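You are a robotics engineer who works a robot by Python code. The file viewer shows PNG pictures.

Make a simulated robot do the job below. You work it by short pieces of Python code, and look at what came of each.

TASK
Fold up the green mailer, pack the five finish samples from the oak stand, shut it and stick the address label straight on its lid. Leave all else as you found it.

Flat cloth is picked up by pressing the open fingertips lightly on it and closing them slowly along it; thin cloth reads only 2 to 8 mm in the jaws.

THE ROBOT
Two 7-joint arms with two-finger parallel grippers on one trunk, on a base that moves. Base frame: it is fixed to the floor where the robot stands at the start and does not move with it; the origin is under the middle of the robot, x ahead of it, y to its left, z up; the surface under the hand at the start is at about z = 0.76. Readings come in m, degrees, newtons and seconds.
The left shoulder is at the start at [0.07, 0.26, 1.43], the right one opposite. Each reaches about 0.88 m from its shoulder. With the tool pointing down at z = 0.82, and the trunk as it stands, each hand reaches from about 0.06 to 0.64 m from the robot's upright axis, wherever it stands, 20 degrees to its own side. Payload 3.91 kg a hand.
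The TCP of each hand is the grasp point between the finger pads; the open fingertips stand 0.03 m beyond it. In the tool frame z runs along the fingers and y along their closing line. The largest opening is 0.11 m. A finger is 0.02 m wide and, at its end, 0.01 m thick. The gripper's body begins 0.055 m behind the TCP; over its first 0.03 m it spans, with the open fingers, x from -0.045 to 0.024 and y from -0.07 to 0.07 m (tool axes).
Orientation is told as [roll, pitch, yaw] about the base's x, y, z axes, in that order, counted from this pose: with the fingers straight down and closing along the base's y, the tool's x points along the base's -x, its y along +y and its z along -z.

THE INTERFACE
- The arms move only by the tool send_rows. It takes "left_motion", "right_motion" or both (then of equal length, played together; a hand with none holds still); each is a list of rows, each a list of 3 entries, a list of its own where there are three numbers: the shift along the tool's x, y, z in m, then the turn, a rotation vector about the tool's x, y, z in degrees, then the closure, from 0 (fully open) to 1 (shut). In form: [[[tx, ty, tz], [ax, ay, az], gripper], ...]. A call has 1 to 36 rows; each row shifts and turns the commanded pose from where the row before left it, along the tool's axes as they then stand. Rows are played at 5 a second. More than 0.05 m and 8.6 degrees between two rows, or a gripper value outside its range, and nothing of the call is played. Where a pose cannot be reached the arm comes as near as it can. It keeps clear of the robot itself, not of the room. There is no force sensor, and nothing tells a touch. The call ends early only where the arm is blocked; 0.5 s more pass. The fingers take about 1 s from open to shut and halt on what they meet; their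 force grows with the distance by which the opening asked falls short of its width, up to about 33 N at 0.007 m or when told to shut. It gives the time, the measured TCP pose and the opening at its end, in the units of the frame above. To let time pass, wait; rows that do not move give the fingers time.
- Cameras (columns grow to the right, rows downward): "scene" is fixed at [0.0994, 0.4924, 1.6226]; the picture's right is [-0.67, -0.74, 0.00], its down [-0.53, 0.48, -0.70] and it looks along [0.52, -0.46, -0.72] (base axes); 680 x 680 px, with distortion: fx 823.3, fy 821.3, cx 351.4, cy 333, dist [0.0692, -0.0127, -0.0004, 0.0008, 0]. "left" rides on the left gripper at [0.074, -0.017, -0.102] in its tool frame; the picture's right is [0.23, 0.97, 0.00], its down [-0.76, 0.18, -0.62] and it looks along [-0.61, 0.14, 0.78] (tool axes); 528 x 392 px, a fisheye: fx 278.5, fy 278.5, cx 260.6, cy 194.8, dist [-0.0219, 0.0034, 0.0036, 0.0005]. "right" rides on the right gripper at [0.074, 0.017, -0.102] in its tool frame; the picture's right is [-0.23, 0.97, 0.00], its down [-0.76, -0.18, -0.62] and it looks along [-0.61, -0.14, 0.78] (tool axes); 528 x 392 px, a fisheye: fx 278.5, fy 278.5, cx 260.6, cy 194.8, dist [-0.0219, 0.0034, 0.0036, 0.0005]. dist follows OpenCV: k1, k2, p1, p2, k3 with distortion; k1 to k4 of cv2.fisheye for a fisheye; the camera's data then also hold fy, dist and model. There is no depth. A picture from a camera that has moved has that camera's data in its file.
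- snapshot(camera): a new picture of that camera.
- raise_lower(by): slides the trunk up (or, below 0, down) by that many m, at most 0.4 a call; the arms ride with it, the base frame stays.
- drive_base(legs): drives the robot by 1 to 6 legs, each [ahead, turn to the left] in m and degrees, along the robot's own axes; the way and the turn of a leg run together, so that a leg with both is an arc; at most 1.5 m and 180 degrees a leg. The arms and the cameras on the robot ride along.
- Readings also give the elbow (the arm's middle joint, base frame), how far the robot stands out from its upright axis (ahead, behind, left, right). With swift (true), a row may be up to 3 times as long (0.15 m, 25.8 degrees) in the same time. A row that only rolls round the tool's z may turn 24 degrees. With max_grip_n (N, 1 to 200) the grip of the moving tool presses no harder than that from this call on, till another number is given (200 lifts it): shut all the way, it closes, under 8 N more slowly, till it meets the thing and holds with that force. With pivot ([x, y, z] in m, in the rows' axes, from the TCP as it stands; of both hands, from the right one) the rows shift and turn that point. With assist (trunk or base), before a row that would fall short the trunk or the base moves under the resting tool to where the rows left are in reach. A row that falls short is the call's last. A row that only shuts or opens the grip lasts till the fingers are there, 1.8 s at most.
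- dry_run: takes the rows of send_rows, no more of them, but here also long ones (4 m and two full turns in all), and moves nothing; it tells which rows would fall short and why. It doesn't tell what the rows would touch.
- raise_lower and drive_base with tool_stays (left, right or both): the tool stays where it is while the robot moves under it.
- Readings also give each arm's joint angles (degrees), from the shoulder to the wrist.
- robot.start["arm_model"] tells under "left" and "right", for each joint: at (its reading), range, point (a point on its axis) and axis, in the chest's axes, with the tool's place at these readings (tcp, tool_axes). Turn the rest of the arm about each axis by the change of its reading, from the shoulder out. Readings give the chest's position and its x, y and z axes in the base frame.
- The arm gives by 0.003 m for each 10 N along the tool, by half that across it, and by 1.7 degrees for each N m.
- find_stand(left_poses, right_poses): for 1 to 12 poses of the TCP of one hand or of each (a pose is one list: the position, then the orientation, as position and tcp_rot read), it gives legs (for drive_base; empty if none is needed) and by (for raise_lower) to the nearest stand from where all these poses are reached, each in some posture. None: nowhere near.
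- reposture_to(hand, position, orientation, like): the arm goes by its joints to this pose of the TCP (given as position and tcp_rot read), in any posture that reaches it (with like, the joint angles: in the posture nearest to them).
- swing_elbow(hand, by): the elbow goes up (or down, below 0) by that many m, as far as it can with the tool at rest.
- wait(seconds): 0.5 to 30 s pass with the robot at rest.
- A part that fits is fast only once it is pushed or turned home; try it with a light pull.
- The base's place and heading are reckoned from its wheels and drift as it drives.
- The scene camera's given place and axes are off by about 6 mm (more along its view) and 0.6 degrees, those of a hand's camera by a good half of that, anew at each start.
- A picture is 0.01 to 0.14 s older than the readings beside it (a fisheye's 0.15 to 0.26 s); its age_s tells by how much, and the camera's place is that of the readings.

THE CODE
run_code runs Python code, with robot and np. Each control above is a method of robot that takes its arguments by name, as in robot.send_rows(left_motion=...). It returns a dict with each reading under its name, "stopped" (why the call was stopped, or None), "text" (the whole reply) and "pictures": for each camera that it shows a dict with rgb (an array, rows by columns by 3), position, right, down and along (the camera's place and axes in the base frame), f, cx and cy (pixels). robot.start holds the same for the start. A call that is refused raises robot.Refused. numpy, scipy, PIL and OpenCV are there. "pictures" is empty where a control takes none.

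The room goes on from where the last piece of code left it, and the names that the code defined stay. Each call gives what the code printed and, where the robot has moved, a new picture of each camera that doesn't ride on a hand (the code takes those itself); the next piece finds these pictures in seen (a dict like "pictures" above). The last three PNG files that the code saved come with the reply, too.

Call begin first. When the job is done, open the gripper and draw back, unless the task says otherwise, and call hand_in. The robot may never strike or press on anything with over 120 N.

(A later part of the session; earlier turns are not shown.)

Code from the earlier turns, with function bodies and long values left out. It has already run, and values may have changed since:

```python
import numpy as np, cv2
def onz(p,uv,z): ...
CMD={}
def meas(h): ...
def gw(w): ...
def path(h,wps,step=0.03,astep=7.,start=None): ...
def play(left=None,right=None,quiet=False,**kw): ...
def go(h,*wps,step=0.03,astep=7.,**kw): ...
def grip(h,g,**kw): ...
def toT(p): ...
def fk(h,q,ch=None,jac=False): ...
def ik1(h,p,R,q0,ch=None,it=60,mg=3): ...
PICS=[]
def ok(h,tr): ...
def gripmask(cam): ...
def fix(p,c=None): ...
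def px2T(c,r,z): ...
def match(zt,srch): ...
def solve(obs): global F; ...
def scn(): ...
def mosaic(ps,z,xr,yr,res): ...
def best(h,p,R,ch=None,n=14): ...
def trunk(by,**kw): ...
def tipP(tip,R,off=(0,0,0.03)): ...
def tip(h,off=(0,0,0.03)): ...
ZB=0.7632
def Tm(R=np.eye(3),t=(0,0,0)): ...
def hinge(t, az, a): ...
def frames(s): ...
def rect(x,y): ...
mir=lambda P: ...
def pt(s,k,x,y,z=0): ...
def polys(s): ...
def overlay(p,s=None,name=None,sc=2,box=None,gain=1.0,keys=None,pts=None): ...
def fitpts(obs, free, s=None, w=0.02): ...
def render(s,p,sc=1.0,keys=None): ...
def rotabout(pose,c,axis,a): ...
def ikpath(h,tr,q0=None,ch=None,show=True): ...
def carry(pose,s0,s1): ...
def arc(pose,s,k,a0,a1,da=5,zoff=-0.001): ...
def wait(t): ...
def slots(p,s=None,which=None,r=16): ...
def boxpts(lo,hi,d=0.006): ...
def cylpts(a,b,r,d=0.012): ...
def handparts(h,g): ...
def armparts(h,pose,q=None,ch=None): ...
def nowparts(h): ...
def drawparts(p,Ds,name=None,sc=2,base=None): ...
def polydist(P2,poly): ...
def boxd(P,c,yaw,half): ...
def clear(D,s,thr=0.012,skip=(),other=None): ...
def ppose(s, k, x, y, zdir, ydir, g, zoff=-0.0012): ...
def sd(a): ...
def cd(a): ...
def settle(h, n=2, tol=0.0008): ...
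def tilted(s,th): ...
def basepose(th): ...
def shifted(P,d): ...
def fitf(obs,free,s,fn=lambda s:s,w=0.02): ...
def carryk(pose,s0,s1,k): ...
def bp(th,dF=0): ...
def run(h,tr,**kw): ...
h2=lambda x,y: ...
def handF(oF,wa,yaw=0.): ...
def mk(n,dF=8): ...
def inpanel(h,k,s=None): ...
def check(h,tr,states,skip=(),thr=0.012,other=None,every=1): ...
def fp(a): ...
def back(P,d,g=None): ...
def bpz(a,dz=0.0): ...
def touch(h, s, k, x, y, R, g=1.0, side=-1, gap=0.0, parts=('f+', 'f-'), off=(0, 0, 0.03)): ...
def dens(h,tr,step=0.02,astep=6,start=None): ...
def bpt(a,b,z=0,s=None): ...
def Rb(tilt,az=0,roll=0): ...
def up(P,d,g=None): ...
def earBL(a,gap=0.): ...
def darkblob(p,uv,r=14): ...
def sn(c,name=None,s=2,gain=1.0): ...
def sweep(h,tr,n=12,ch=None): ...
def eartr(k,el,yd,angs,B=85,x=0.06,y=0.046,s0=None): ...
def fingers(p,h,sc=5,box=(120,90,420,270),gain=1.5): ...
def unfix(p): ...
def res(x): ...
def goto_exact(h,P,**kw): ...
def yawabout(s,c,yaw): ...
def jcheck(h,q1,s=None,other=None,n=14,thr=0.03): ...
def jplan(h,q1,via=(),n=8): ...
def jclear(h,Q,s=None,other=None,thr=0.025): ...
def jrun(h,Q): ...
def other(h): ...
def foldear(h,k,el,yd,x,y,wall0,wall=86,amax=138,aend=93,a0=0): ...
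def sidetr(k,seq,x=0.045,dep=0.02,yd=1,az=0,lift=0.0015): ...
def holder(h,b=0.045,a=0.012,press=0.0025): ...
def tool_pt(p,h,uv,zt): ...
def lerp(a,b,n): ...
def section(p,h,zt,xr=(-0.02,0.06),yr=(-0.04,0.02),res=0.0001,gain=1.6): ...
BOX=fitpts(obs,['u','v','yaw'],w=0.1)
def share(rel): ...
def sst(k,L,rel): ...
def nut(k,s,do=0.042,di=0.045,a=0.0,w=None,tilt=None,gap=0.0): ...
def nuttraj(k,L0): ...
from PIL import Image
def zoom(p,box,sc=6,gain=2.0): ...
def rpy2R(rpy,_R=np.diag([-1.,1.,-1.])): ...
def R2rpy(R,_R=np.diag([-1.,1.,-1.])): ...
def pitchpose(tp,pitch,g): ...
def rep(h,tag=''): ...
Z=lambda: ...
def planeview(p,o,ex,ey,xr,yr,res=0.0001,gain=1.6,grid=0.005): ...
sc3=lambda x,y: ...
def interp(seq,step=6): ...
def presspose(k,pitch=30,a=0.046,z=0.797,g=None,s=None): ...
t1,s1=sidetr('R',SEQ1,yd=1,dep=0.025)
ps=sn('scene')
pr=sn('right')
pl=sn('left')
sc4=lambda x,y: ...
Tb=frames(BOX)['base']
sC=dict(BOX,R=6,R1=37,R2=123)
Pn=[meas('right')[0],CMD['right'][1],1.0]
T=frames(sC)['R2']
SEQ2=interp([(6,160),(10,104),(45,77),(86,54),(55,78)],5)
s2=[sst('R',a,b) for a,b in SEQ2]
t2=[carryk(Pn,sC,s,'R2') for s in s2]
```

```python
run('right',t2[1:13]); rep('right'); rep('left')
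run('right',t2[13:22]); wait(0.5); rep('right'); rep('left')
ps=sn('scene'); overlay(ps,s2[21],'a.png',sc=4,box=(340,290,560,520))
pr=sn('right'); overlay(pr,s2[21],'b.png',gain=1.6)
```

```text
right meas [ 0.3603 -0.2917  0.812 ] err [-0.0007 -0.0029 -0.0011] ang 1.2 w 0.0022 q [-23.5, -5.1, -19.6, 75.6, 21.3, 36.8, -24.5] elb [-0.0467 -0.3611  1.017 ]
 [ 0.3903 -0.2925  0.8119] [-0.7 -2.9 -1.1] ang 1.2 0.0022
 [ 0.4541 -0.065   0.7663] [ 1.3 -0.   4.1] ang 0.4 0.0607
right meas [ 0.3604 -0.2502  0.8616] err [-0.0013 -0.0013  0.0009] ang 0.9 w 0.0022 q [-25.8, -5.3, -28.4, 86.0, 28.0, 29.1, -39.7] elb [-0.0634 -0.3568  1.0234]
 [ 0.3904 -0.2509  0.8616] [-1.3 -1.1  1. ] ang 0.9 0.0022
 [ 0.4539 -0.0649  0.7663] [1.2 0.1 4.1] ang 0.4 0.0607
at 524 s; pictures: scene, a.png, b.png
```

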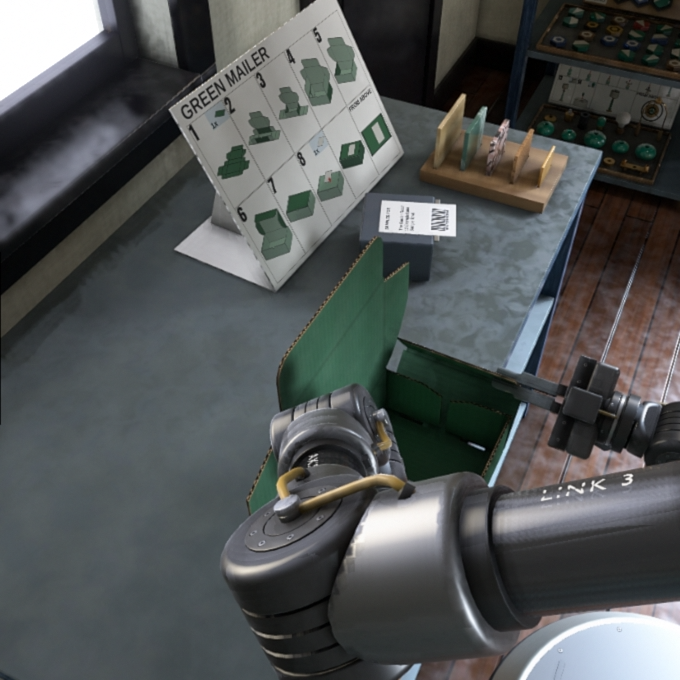

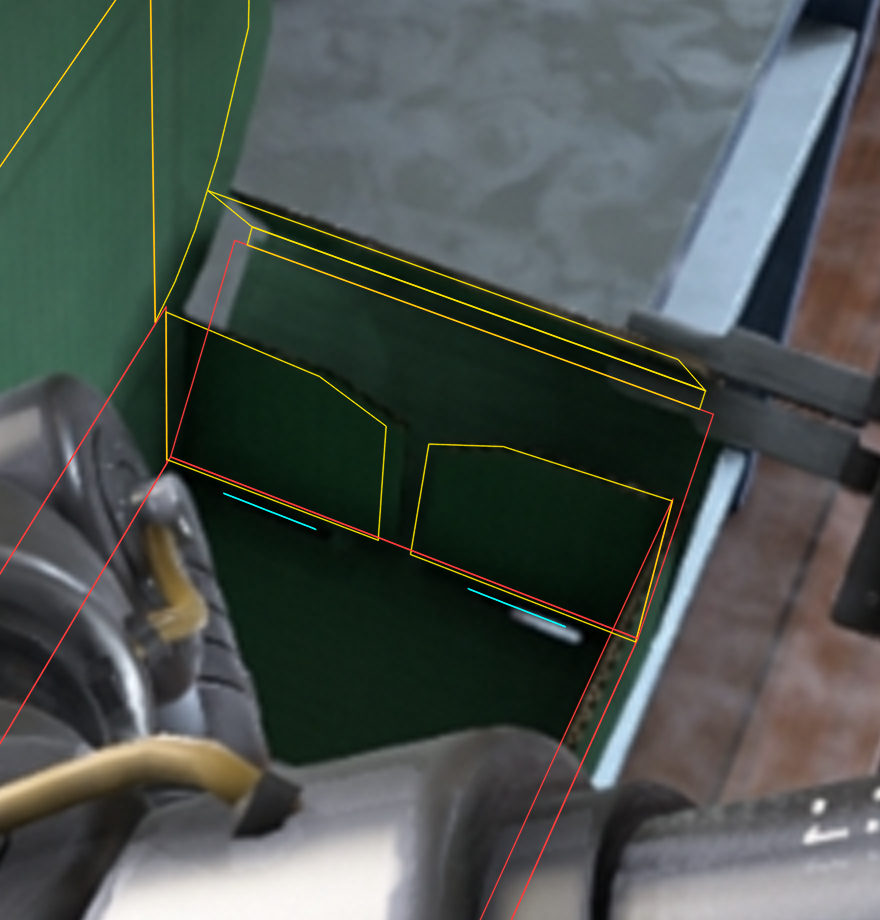

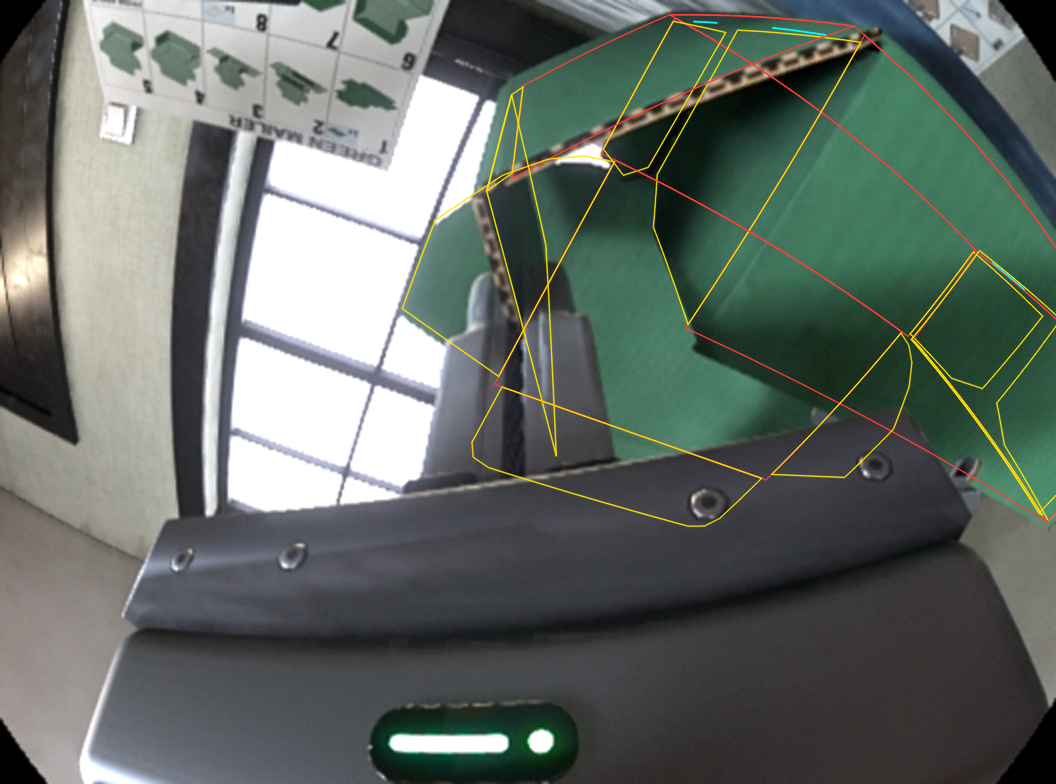

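```python
run('right',t2[22:29]); wait(0.5); rep('right'); rep('left')
pr=sn('right'); overlay(pr,s2[28],'b.png',gain=1.6)
run('right',t2[29:]); rep('right')
grip('right',gw(0.012),quiet=True); grip('right',gw(0.03),quiet=True); wait(0.5)
pr=sn('right'); overlay(pr,s2[-1],'c.png',gain=1.6)
```

```text
right meas [ 0.3623 -0.2019  0.8719] err [-0.0003 -0.002   0.0024] ang 1.2 w 0.0022 q [-23.2, -7.9, -36.3, 82.8, 36.2, 29.0, -54.3] elb [-0.0455 -0.3343  1.0209]
 [ 0.3924 -0.2026  0.8719] [-0.2 -1.8  2.4] ang 1.2 0.0022
 [ 0.4539 -0.065   0.7665] [1.2 0.1 4.2] ang 0.2 0.0607
right meas [ 0.3607 -0.2445  0.8597] err [-0.0011 -0.0003  0.0012] ang 0.9 w 0.0022 q [-24.2, -4.3, -32.3, 84.1, 33.2, 29.2, -44.4] elb [-0.0537 -0.362   1.0197]
 [ 0.3906 -0.2452  0.8597] [-1.1 -0.3  1.2] ang 0.9 0.0022
at 531 s; pictures: scene, b.png, c.png
```

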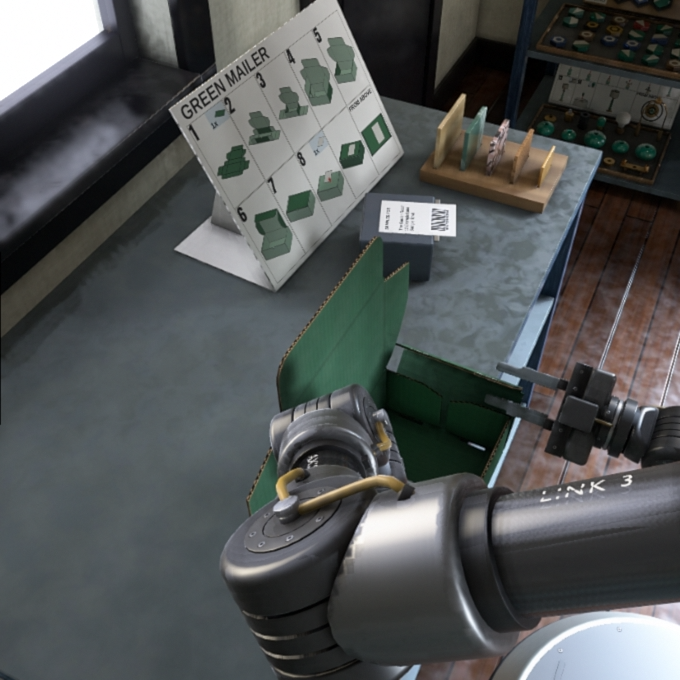

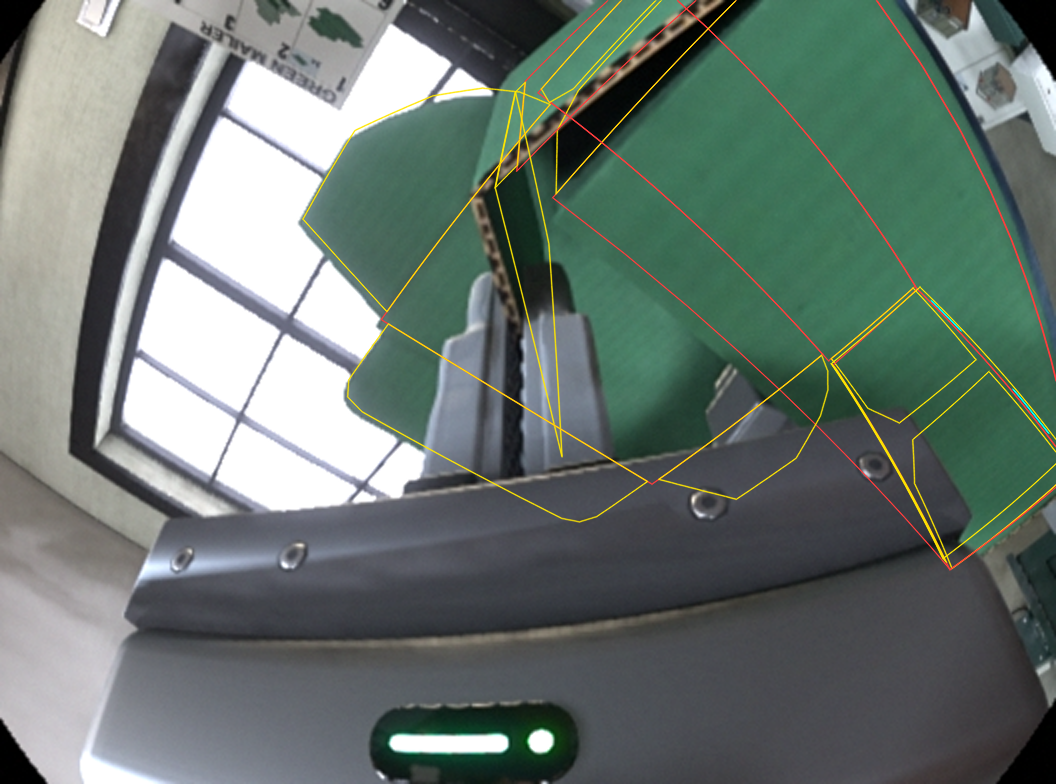

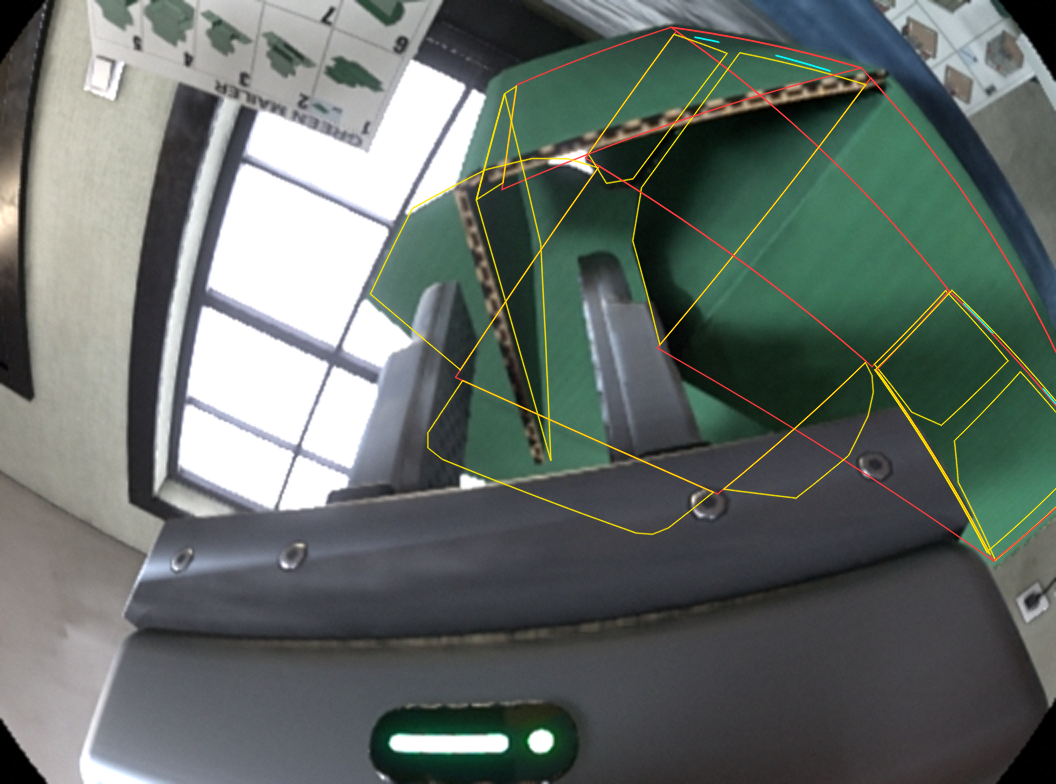

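```python
run('right',dens('right',[back(CMD['right'],0.06)],0.02)); wait(0.5)
pr=sn('right'); ps=sn('scene')
BOX.update(sst('R',52,82)); BOX.update(u=0.443,v=-0.1005)
overlay(pr,BOX,'a.png',gain=1.6); overlay(ps,BOX,'b.png',sc=4,box=(340,290,560,520))
Tb=frames(BOX)['base']
Image.fromarray(planeview(pr,bpt(-0.079,0,0),-Tb[:3,1],[0,0,1],(0.08,0.20),(-0.02,0.13),0.00016,gain=2,grid=0.01)).save('c.png')
```

```text
right meas [ 0.301  -0.2419  0.8577] err [-0.0008  0.0012 -0.0008] ang 0.2 w 0.0302 q [-30.9, -3.0, -33.9, 85.8, 33.9, 34.5, -43.7] elb [-0.0949 -0.3647  1.0373]
at 532 s; pictures: scene, a.png, b.png, c.png
```

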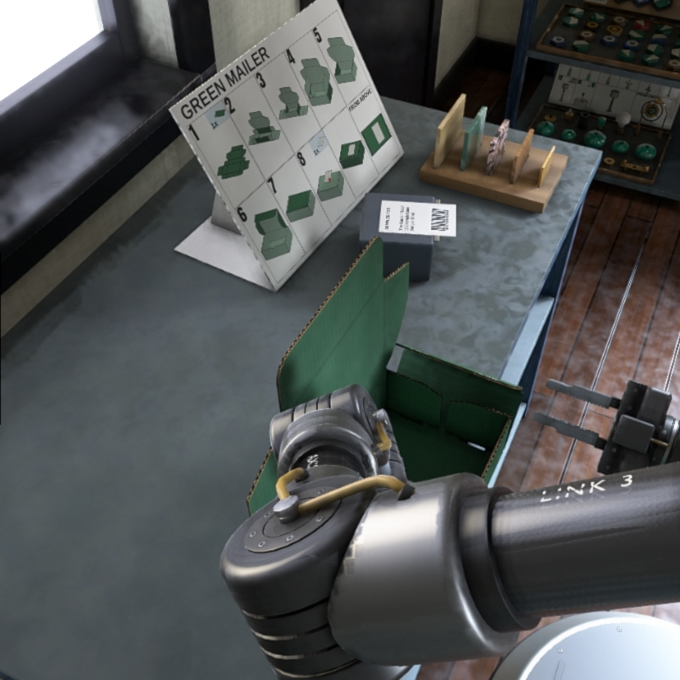

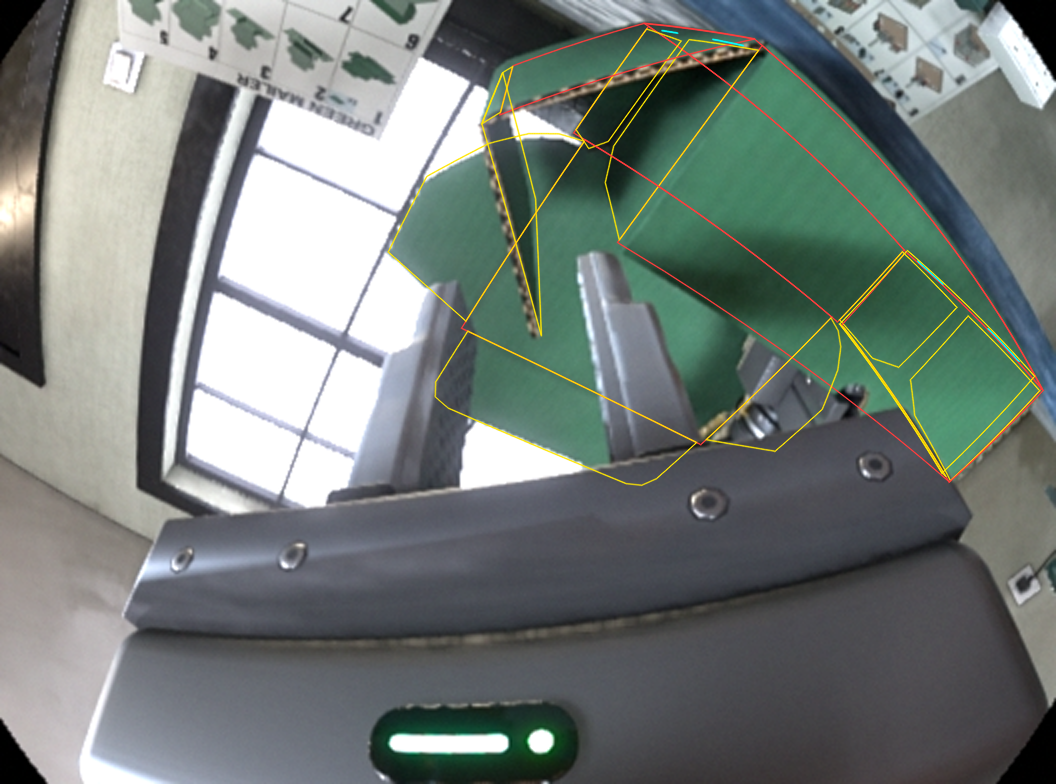

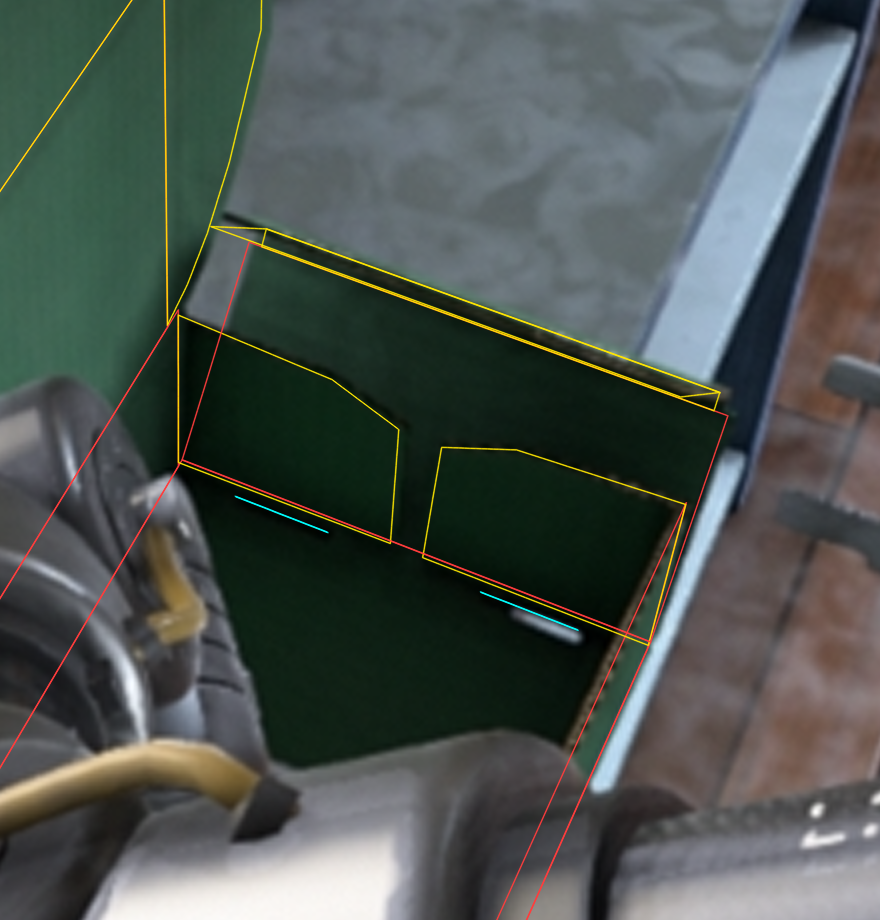

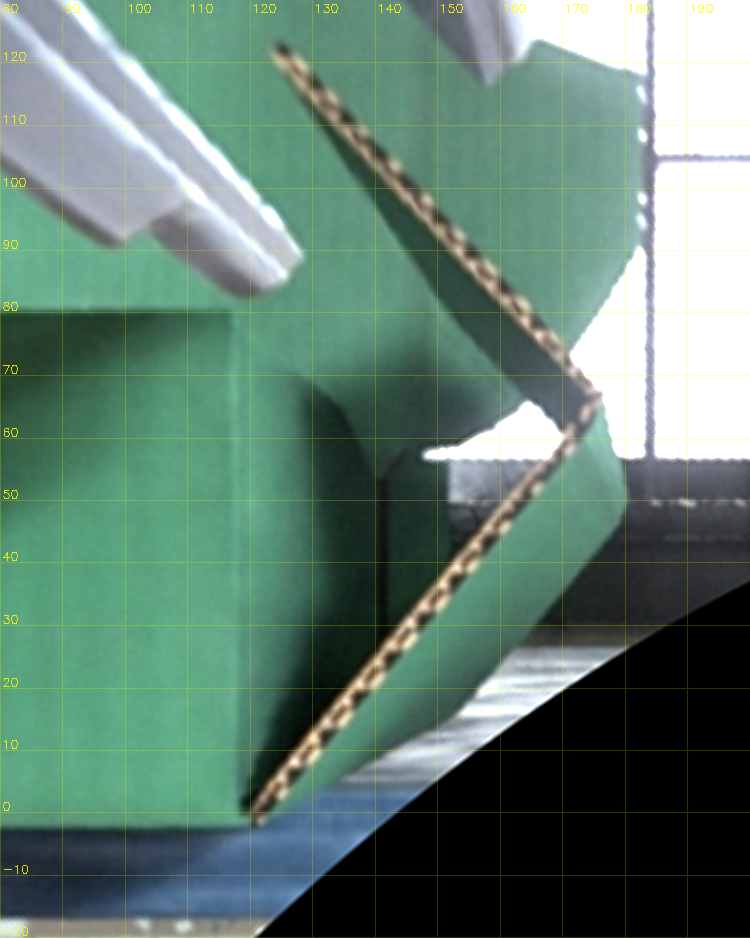

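```python
BOX.update(v=-0.097); BOX.update(sst('R',50,83))
tr,sts,tr2,sts2=nuttraj('R',50)
n0=nut('R',sts[0],do=0.03,w=0.105,tilt=62,gap=0.006); pre=back(n0,0.05)
q1,o=ik1('right',pre[0],pre[1],[50,44,-100,86,-13,27,126]); print(o,q1.round(),toT(pre[0]))
grip('right',pre[2],quiet=True)
Q=jplan('right',q1,via=[(0.28,-0.30,0.93),(0.36,-0.38,0.97)],n=8)
jclear('right',Q,other=other('right'))
for q in Q: print(q.round(),toT(fk('right',q)[0]).round(3))
w={}
allp=[pre,n0]+tr+tr2[::3]; alls=[sts[0]]*2+sts+sts2[::3]
qs=ikpath('right',allp,q1,show=False)
for P,s,(q,o) in zip(allp,alls,qs):
    for a,b,d in clear(armparts('right',P,q),s,0.02,skip=[('f','R2'),('f','R'),('f','R1')],other=other('right')): w[a,b]=min(w.get((a,b),99),d)
print(w,all(o for _,o in qs),qs[-1][0].round())
```

```text
True [  50.   44. -100.   86.  -13.   27.  126.] [ 0.4394 -0.3052  0.8778]
jclear {}
[-30.  10. -39.  91.  32.  39. -22.] [ 0.292 -0.269  0.889]
[-26.  25. -46.  96.  29.  43.  -1.] [ 0.282 -0.293  0.921]
[-15.  40. -53.  98.  24.  45.  20.] [ 0.302 -0.322  0.941]
[ -1.  52. -62.  99.  16.  46.  41.] [ 0.332 -0.352  0.956]
[ 15.  60. -71.  99.   8.  45.  63.] [ 0.361 -0.379  0.969]
[ 29.  56. -82.  96.  -1.  39.  84.] [ 0.387 -0.354  0.938]
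[ 41.  51. -92.  91.  -8.  33. 105.] [ 0.413 -0.33   0.908]
[  50.   44. -100.   86.  -13.   27.  126.] [ 0.439 -0.305  0.878]
{('f-', 'FR'): 4, ('f-', 'BR'): 4, ('f+', 'FR'): 8, ('f+', 'BR'): 8} True [  64.   13. -109.   85.  -54.  -20.  158.]
at 533 s; pictures: scene
```

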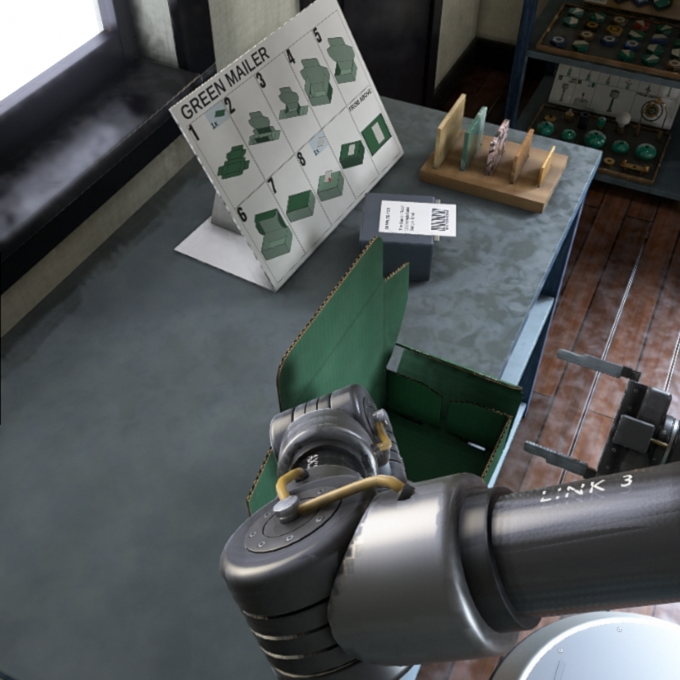

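```python
jrun('right',Q)
run('right',dens('right',[pre,n0],0.015)); wait(0.5); rep('right'); rep('left')
pr=sn('right'); overlay(pr,sts[0],'a.png',gain=1.5)
print(ok('right',tr+tr2))
```

```text
right meas [ 0.4393 -0.3046  0.8776] err [-0.0006 -0.      0.0002] ang 0.2 w 0.1052 q [47.4, 43.8, -95.4, 85.5, -16.6, 26.7, 124.2] elb [ 0.2898 -0.6516  1.1734]
right meas [ 0.4411 -0.26    0.8553] err [0.0009 0.0011 0.0009] ang 0.2 w 0.1052 q [45.1, 37.7, -94.5, 81.8, -16.0, 24.0, 123.7] elb [ 0.2976 -0.6153  1.142 ]
 [ 0.4413 -0.2336  0.8415] [0.7 1.  1.1] ang 0.2 0.1052
 [ 0.4535 -0.0642  0.7649] [0.8 0.9 2.6] ang 0.1 0.0607
True
at 545 s; pictures: scene, a.png
```

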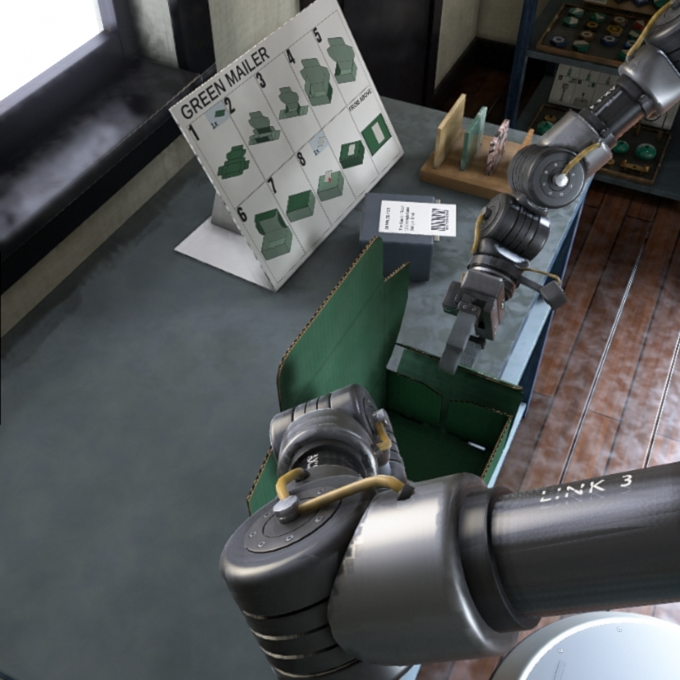

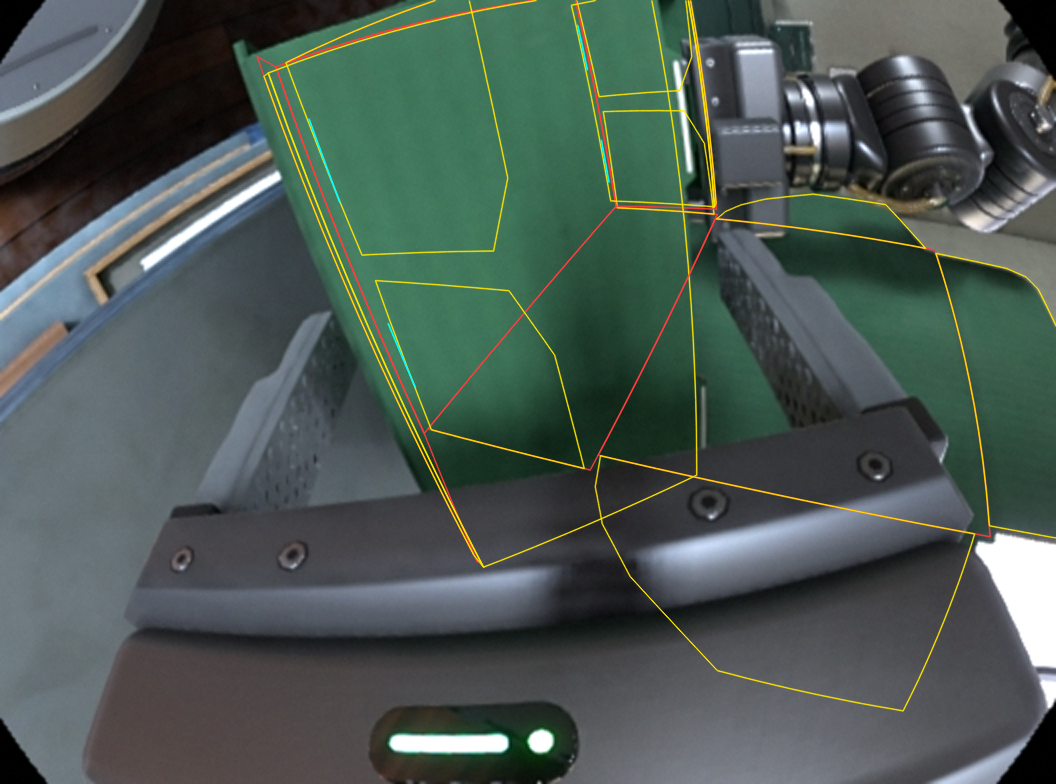

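```python
run('right',tr); wait(0.5); rep('right'); rep('left')
pr=sn('right'); overlay(pr,sts[-1],'a.png',gain=1.5)
run('right',tr2[:12]); wait(0.5); rep('right'); rep('left')
pr=sn('right'); overlay(pr,sts2[11],'b.png',gain=1.5)
```

```text
right meas [ 0.4412 -0.2113  0.8584] err [ 0.0002 -0.0024  0.0014] ang 0.5 w 0.1054 q [52.4, 31.1, -98.0, 90.0, -25.9, -0.9, 133.1] elb [ 0.3416 -0.5808  1.163 ]
 [ 0.4417 -0.1903  0.837 ] [ 0.1 -2.5  1.4] ang 0.5 0.1054
 [ 0.4536 -0.0642  0.7649] [0.8 0.8 2.6] ang 0.2 0.0607
right meas [ 0.44   -0.2192  0.8368] err [-0.0009 -0.0024  0.0005] ang 0.3 w 0.048 q [57.7, 24.3, -101.8, 89.4, -39.6, -14.3, 143.0] elb [ 0.3732 -0.538   1.1767]
 [ 0.4403 -0.2059  0.8098] [-0.9 -2.4  0.4] ang 0.3 0.048
 [ 0.4536 -0.064   0.7649] [0.8 1.1 2.6] ang 0.2 0.0607
at 551 s; pictures: scene, a.png, b.png
```

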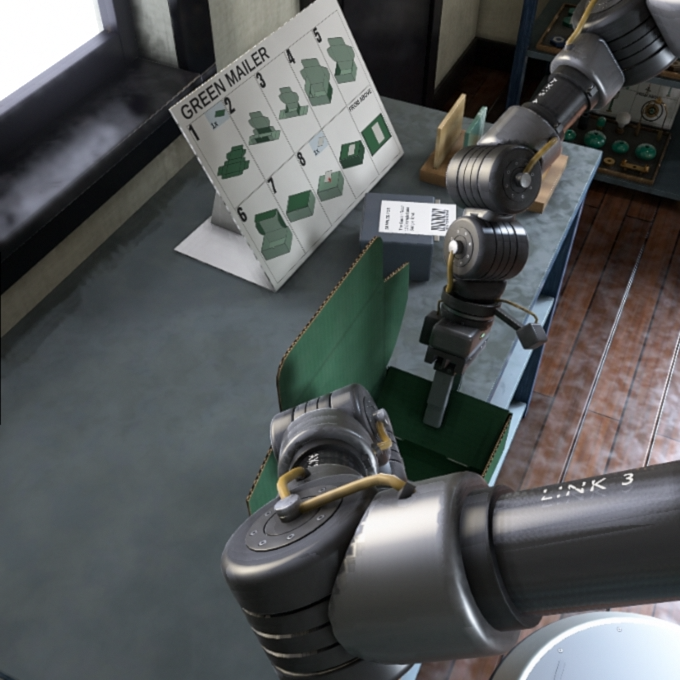

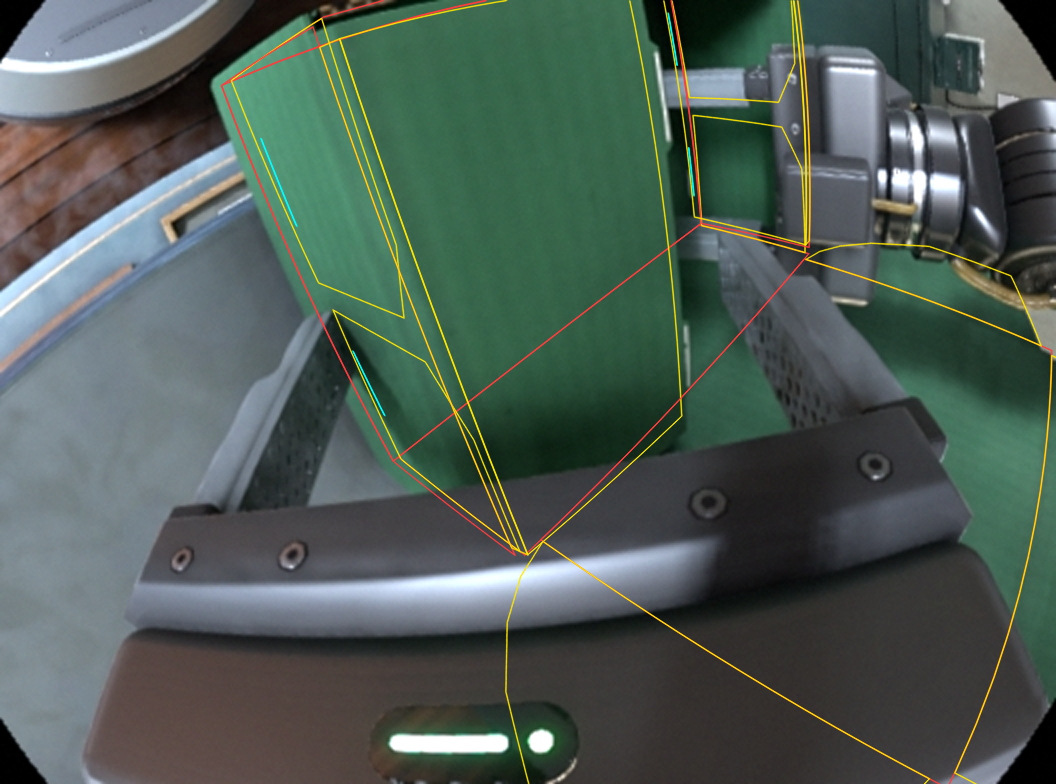

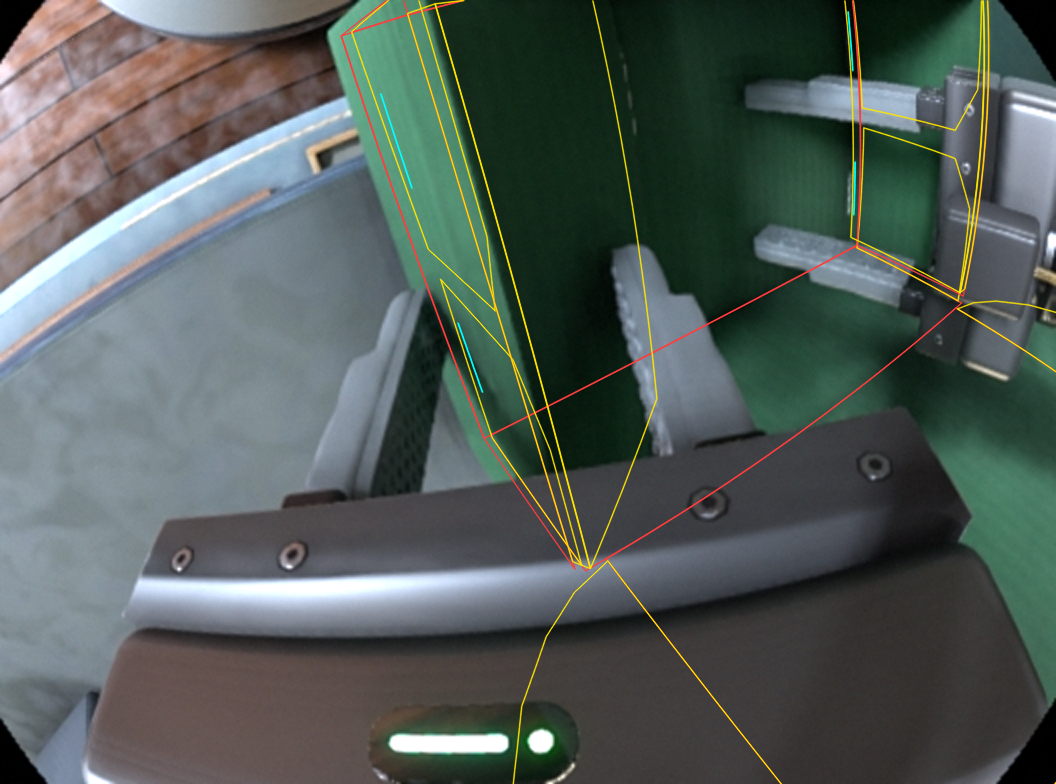

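```python
run('right',tr2[12:20]); rep('right')
P1=presspose('R',30,a=0.046,z=0.797,g=gw(0.024)); P1=shifted(P1,(0,0.001,0))
tr=dens('right',[P1],0.008,4)
check('right',tr,sts2[19],skip=[('f','R2'),('f','R'),('f','R1')],other=other('right'))
run('right',tr); rep('right')
grip('right',gw(0.0135),quiet=True); wait(0.5); rep('right'); rep('left')
pr=sn('right'); overlay(pr,sts2[-1],'a.png',gain=1.5)
```

```text
right meas [ 0.4408 -0.2198  0.8315] err [-0.0001 -0.0013  0.0009] ang 0.3 w 0.025 q [61.9, 15.6, -105.2, 86.0, -53.6, -20.8, 154.3] elb [ 0.3996 -0.485   1.1898]
 [ 0.4408 -0.2139  0.8021] [-0.1 -1.3  0.9] ang 0.3 0.025
check right 9 {('f-', 'FR'): (5, 0), ('f-', 'BR'): (5, 0), ('f+', 'BR'): (11, 3), ('body', 'R1'): (11, 8), ('body', 'R2'): (11, 8)}
right meas [ 0.4714 -0.2192  0.8241] err [-0.0004 -0.0007  0.0011] ang 0.1 w 0.025 q [55.3, 12.0, -106.2, 89.1, -49.1, -61.6, 152.7] elb [ 0.3792 -0.4598  1.1487]
 [ 0.4864 -0.2195  0.7981] [-0.4 -0.7  1.1] ang 0.1 0.025
 [ 0.4867 -0.2211  0.7986] [-0.1 -2.4  1.6] ang 0.3 0.0151
 [ 0.4539 -0.0655  0.7656] [ 1.  -0.3  3.3] ang 0.2 0.0603
at 557 s; pictures: scene, a.png
```

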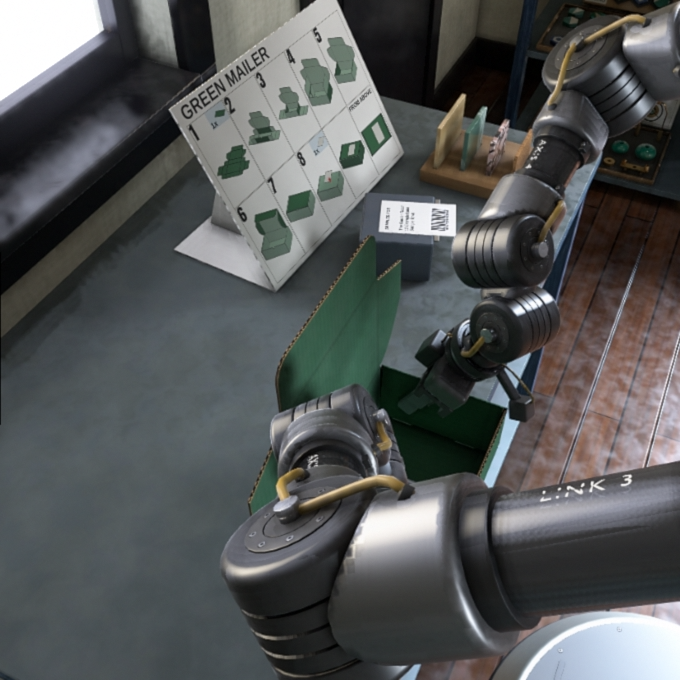

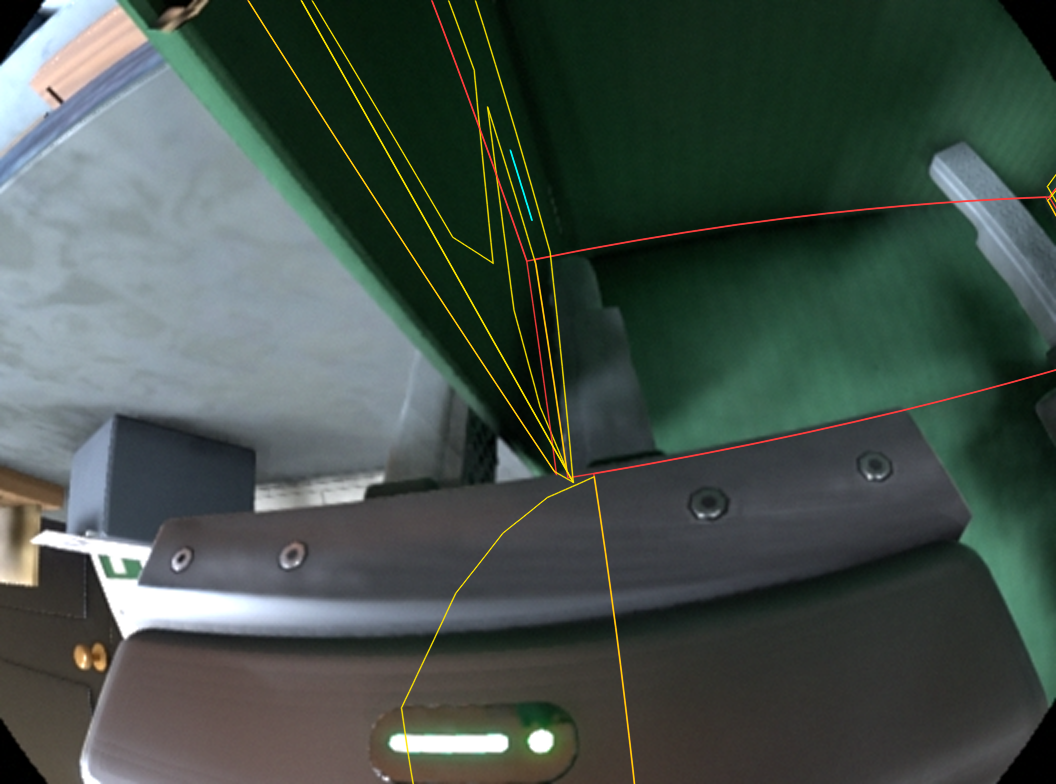

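```python
H=CMD['left']
R=Rb(40,-90,180); PV=[tipP(np.array((0.44,-0.10,0.855)),R),R,0.2]
tr=dens('left',[up(H,0.07),PV],0.025,6)
check('left',tr,sts2[-1],other=other('left'),every=2)
run('left',tr)
grip('right',1.0,quiet=True,max_grip_n=200); wait(0.6); rep('right')
pl=sn('left','b.png',gain=2.0); pr=sn('right'); overlay(pr,sts2[-1],'a.png',gain=1.8)
```

```text
check left 7 {}
left meas [ 0.4399 -0.0801  0.8774] err [-0.0005  0.0006 -0.0006] ang 0.1 w 0.0877 q [56.0, 32.4, -97.8, 95.2, -32.0, -5.2, 46.8] elb [0.3576 0.2847 1.1824]
 [ 0.4872 -0.2194  0.7979] [ 0.3 -0.5  0.9] ang 0.3 0.0083
at 561 s; pictures: scene, b.png, a.png
```

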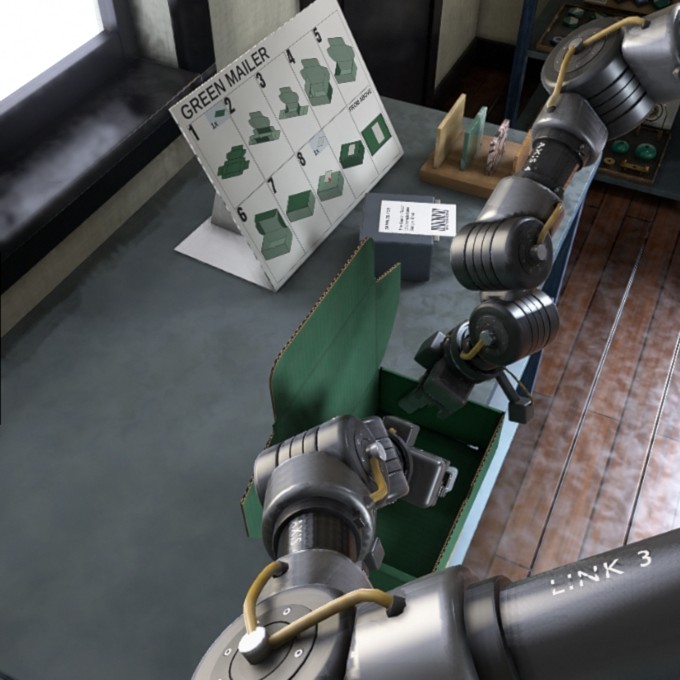

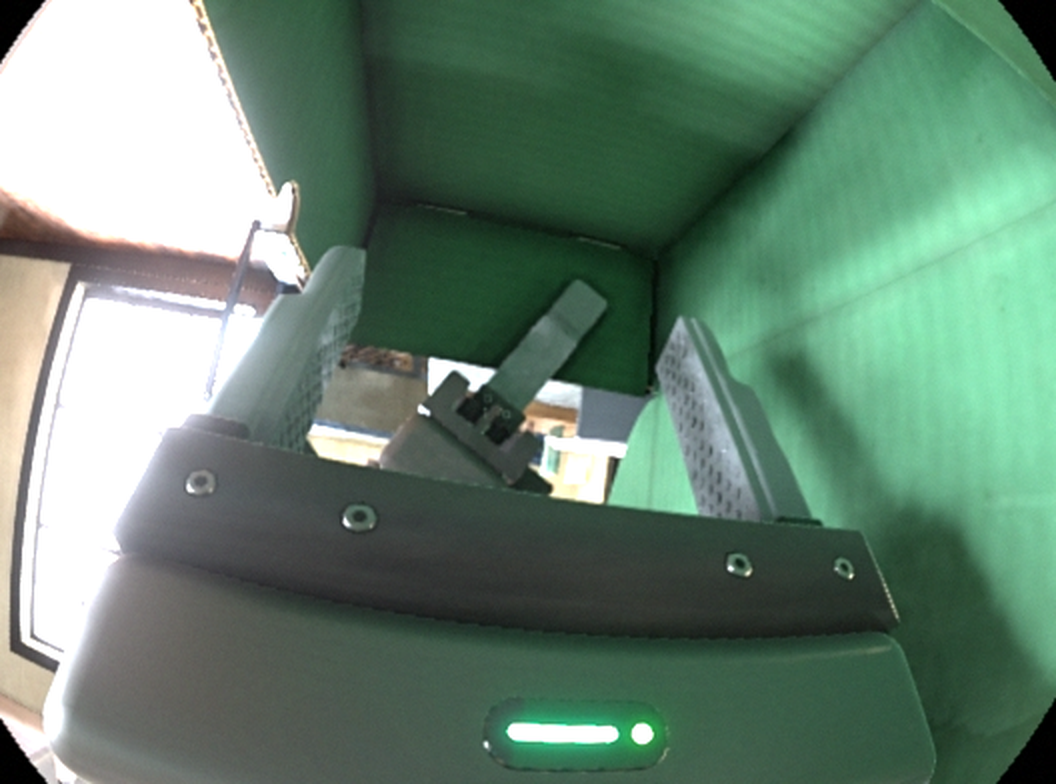

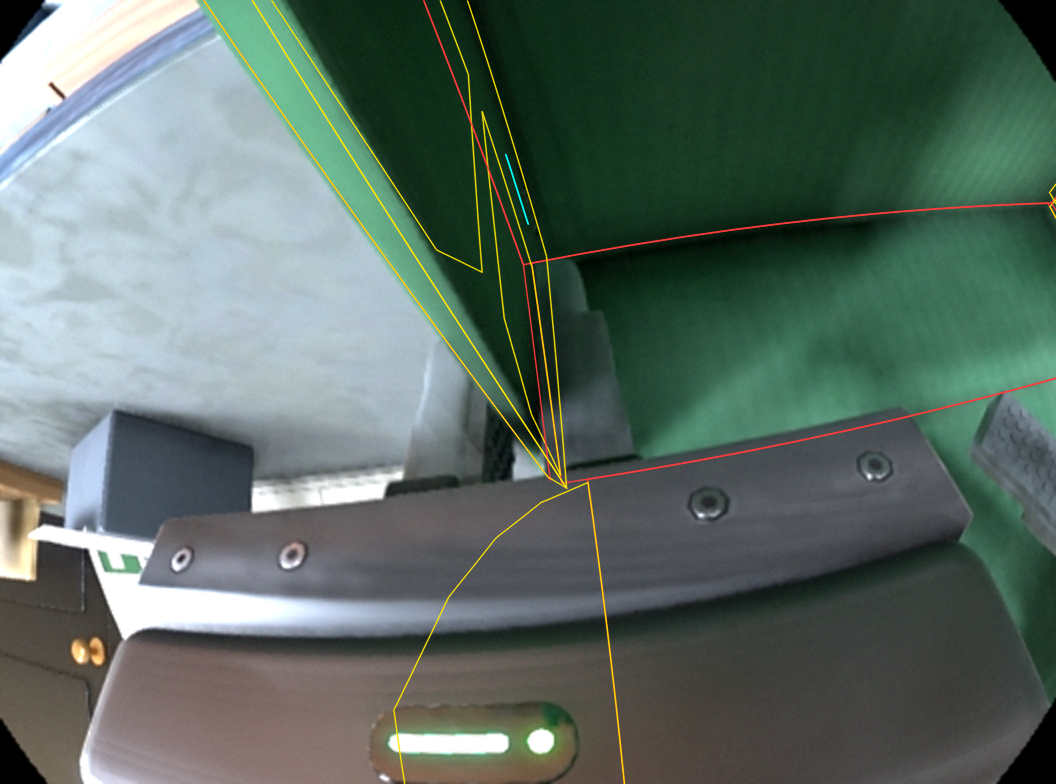

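```python
ZL=lambda: zoom(sn('left'),(175,85,340,200),3,3.5)[::-1,::-1]
grip('right',gw(0.0135),quiet=True); wait(0.5); rep('right')
for i in range(8):
    play(right=path('right',[up(CMD['right'],-0.003)],0.002),quiet=True); wait(0.5)
    e=rep('right',i)
    if e[2]>0.003 and tip('right')[2]<0.786: break
    if e[2]>0.006: break
ims=[ZL()]
grip('right',1.0,quiet=True,max_grip_n=200); wait(0.5); rep('right','sq'); ims.append(ZL())
Image.fromarray(np.hstack(ims)).save('b.png'); pr=sn('right','a.png',gain=2)
```

```text
[ 0.4868 -0.22    0.796 ] [-0.1 -1.2 -1. ] ang 0.3 0.0137
0 [ 0.4872 -0.2207  0.794 ] [ 0.4 -1.8  0. ] ang 0.3 0.014
1 [ 0.4871 -0.2187  0.7922] [0.1 0.1 1.1] ang 0.4 0.0139
2 [ 0.4866 -0.2186  0.7896] [-0.4  0.2  1.5] ang 0.3 0.0139
3 [ 0.4874 -0.2184  0.7862] [0.5 0.5 1.2] ang 0.3 0.014
4 [ 0.4861 -0.2182  0.7845] [-0.8  0.7  2.4] ang 0.4 0.0141
5 [ 0.4853 -0.2192  0.7821] [-1.4 -0.3  3.2] ang 0.5 0.014
sq [ 0.486  -0.2206  0.7822] [-0.6 -1.8  3.3] ang 0.6 0.0085
at 571 s; pictures: scene, b.png, a.png
```

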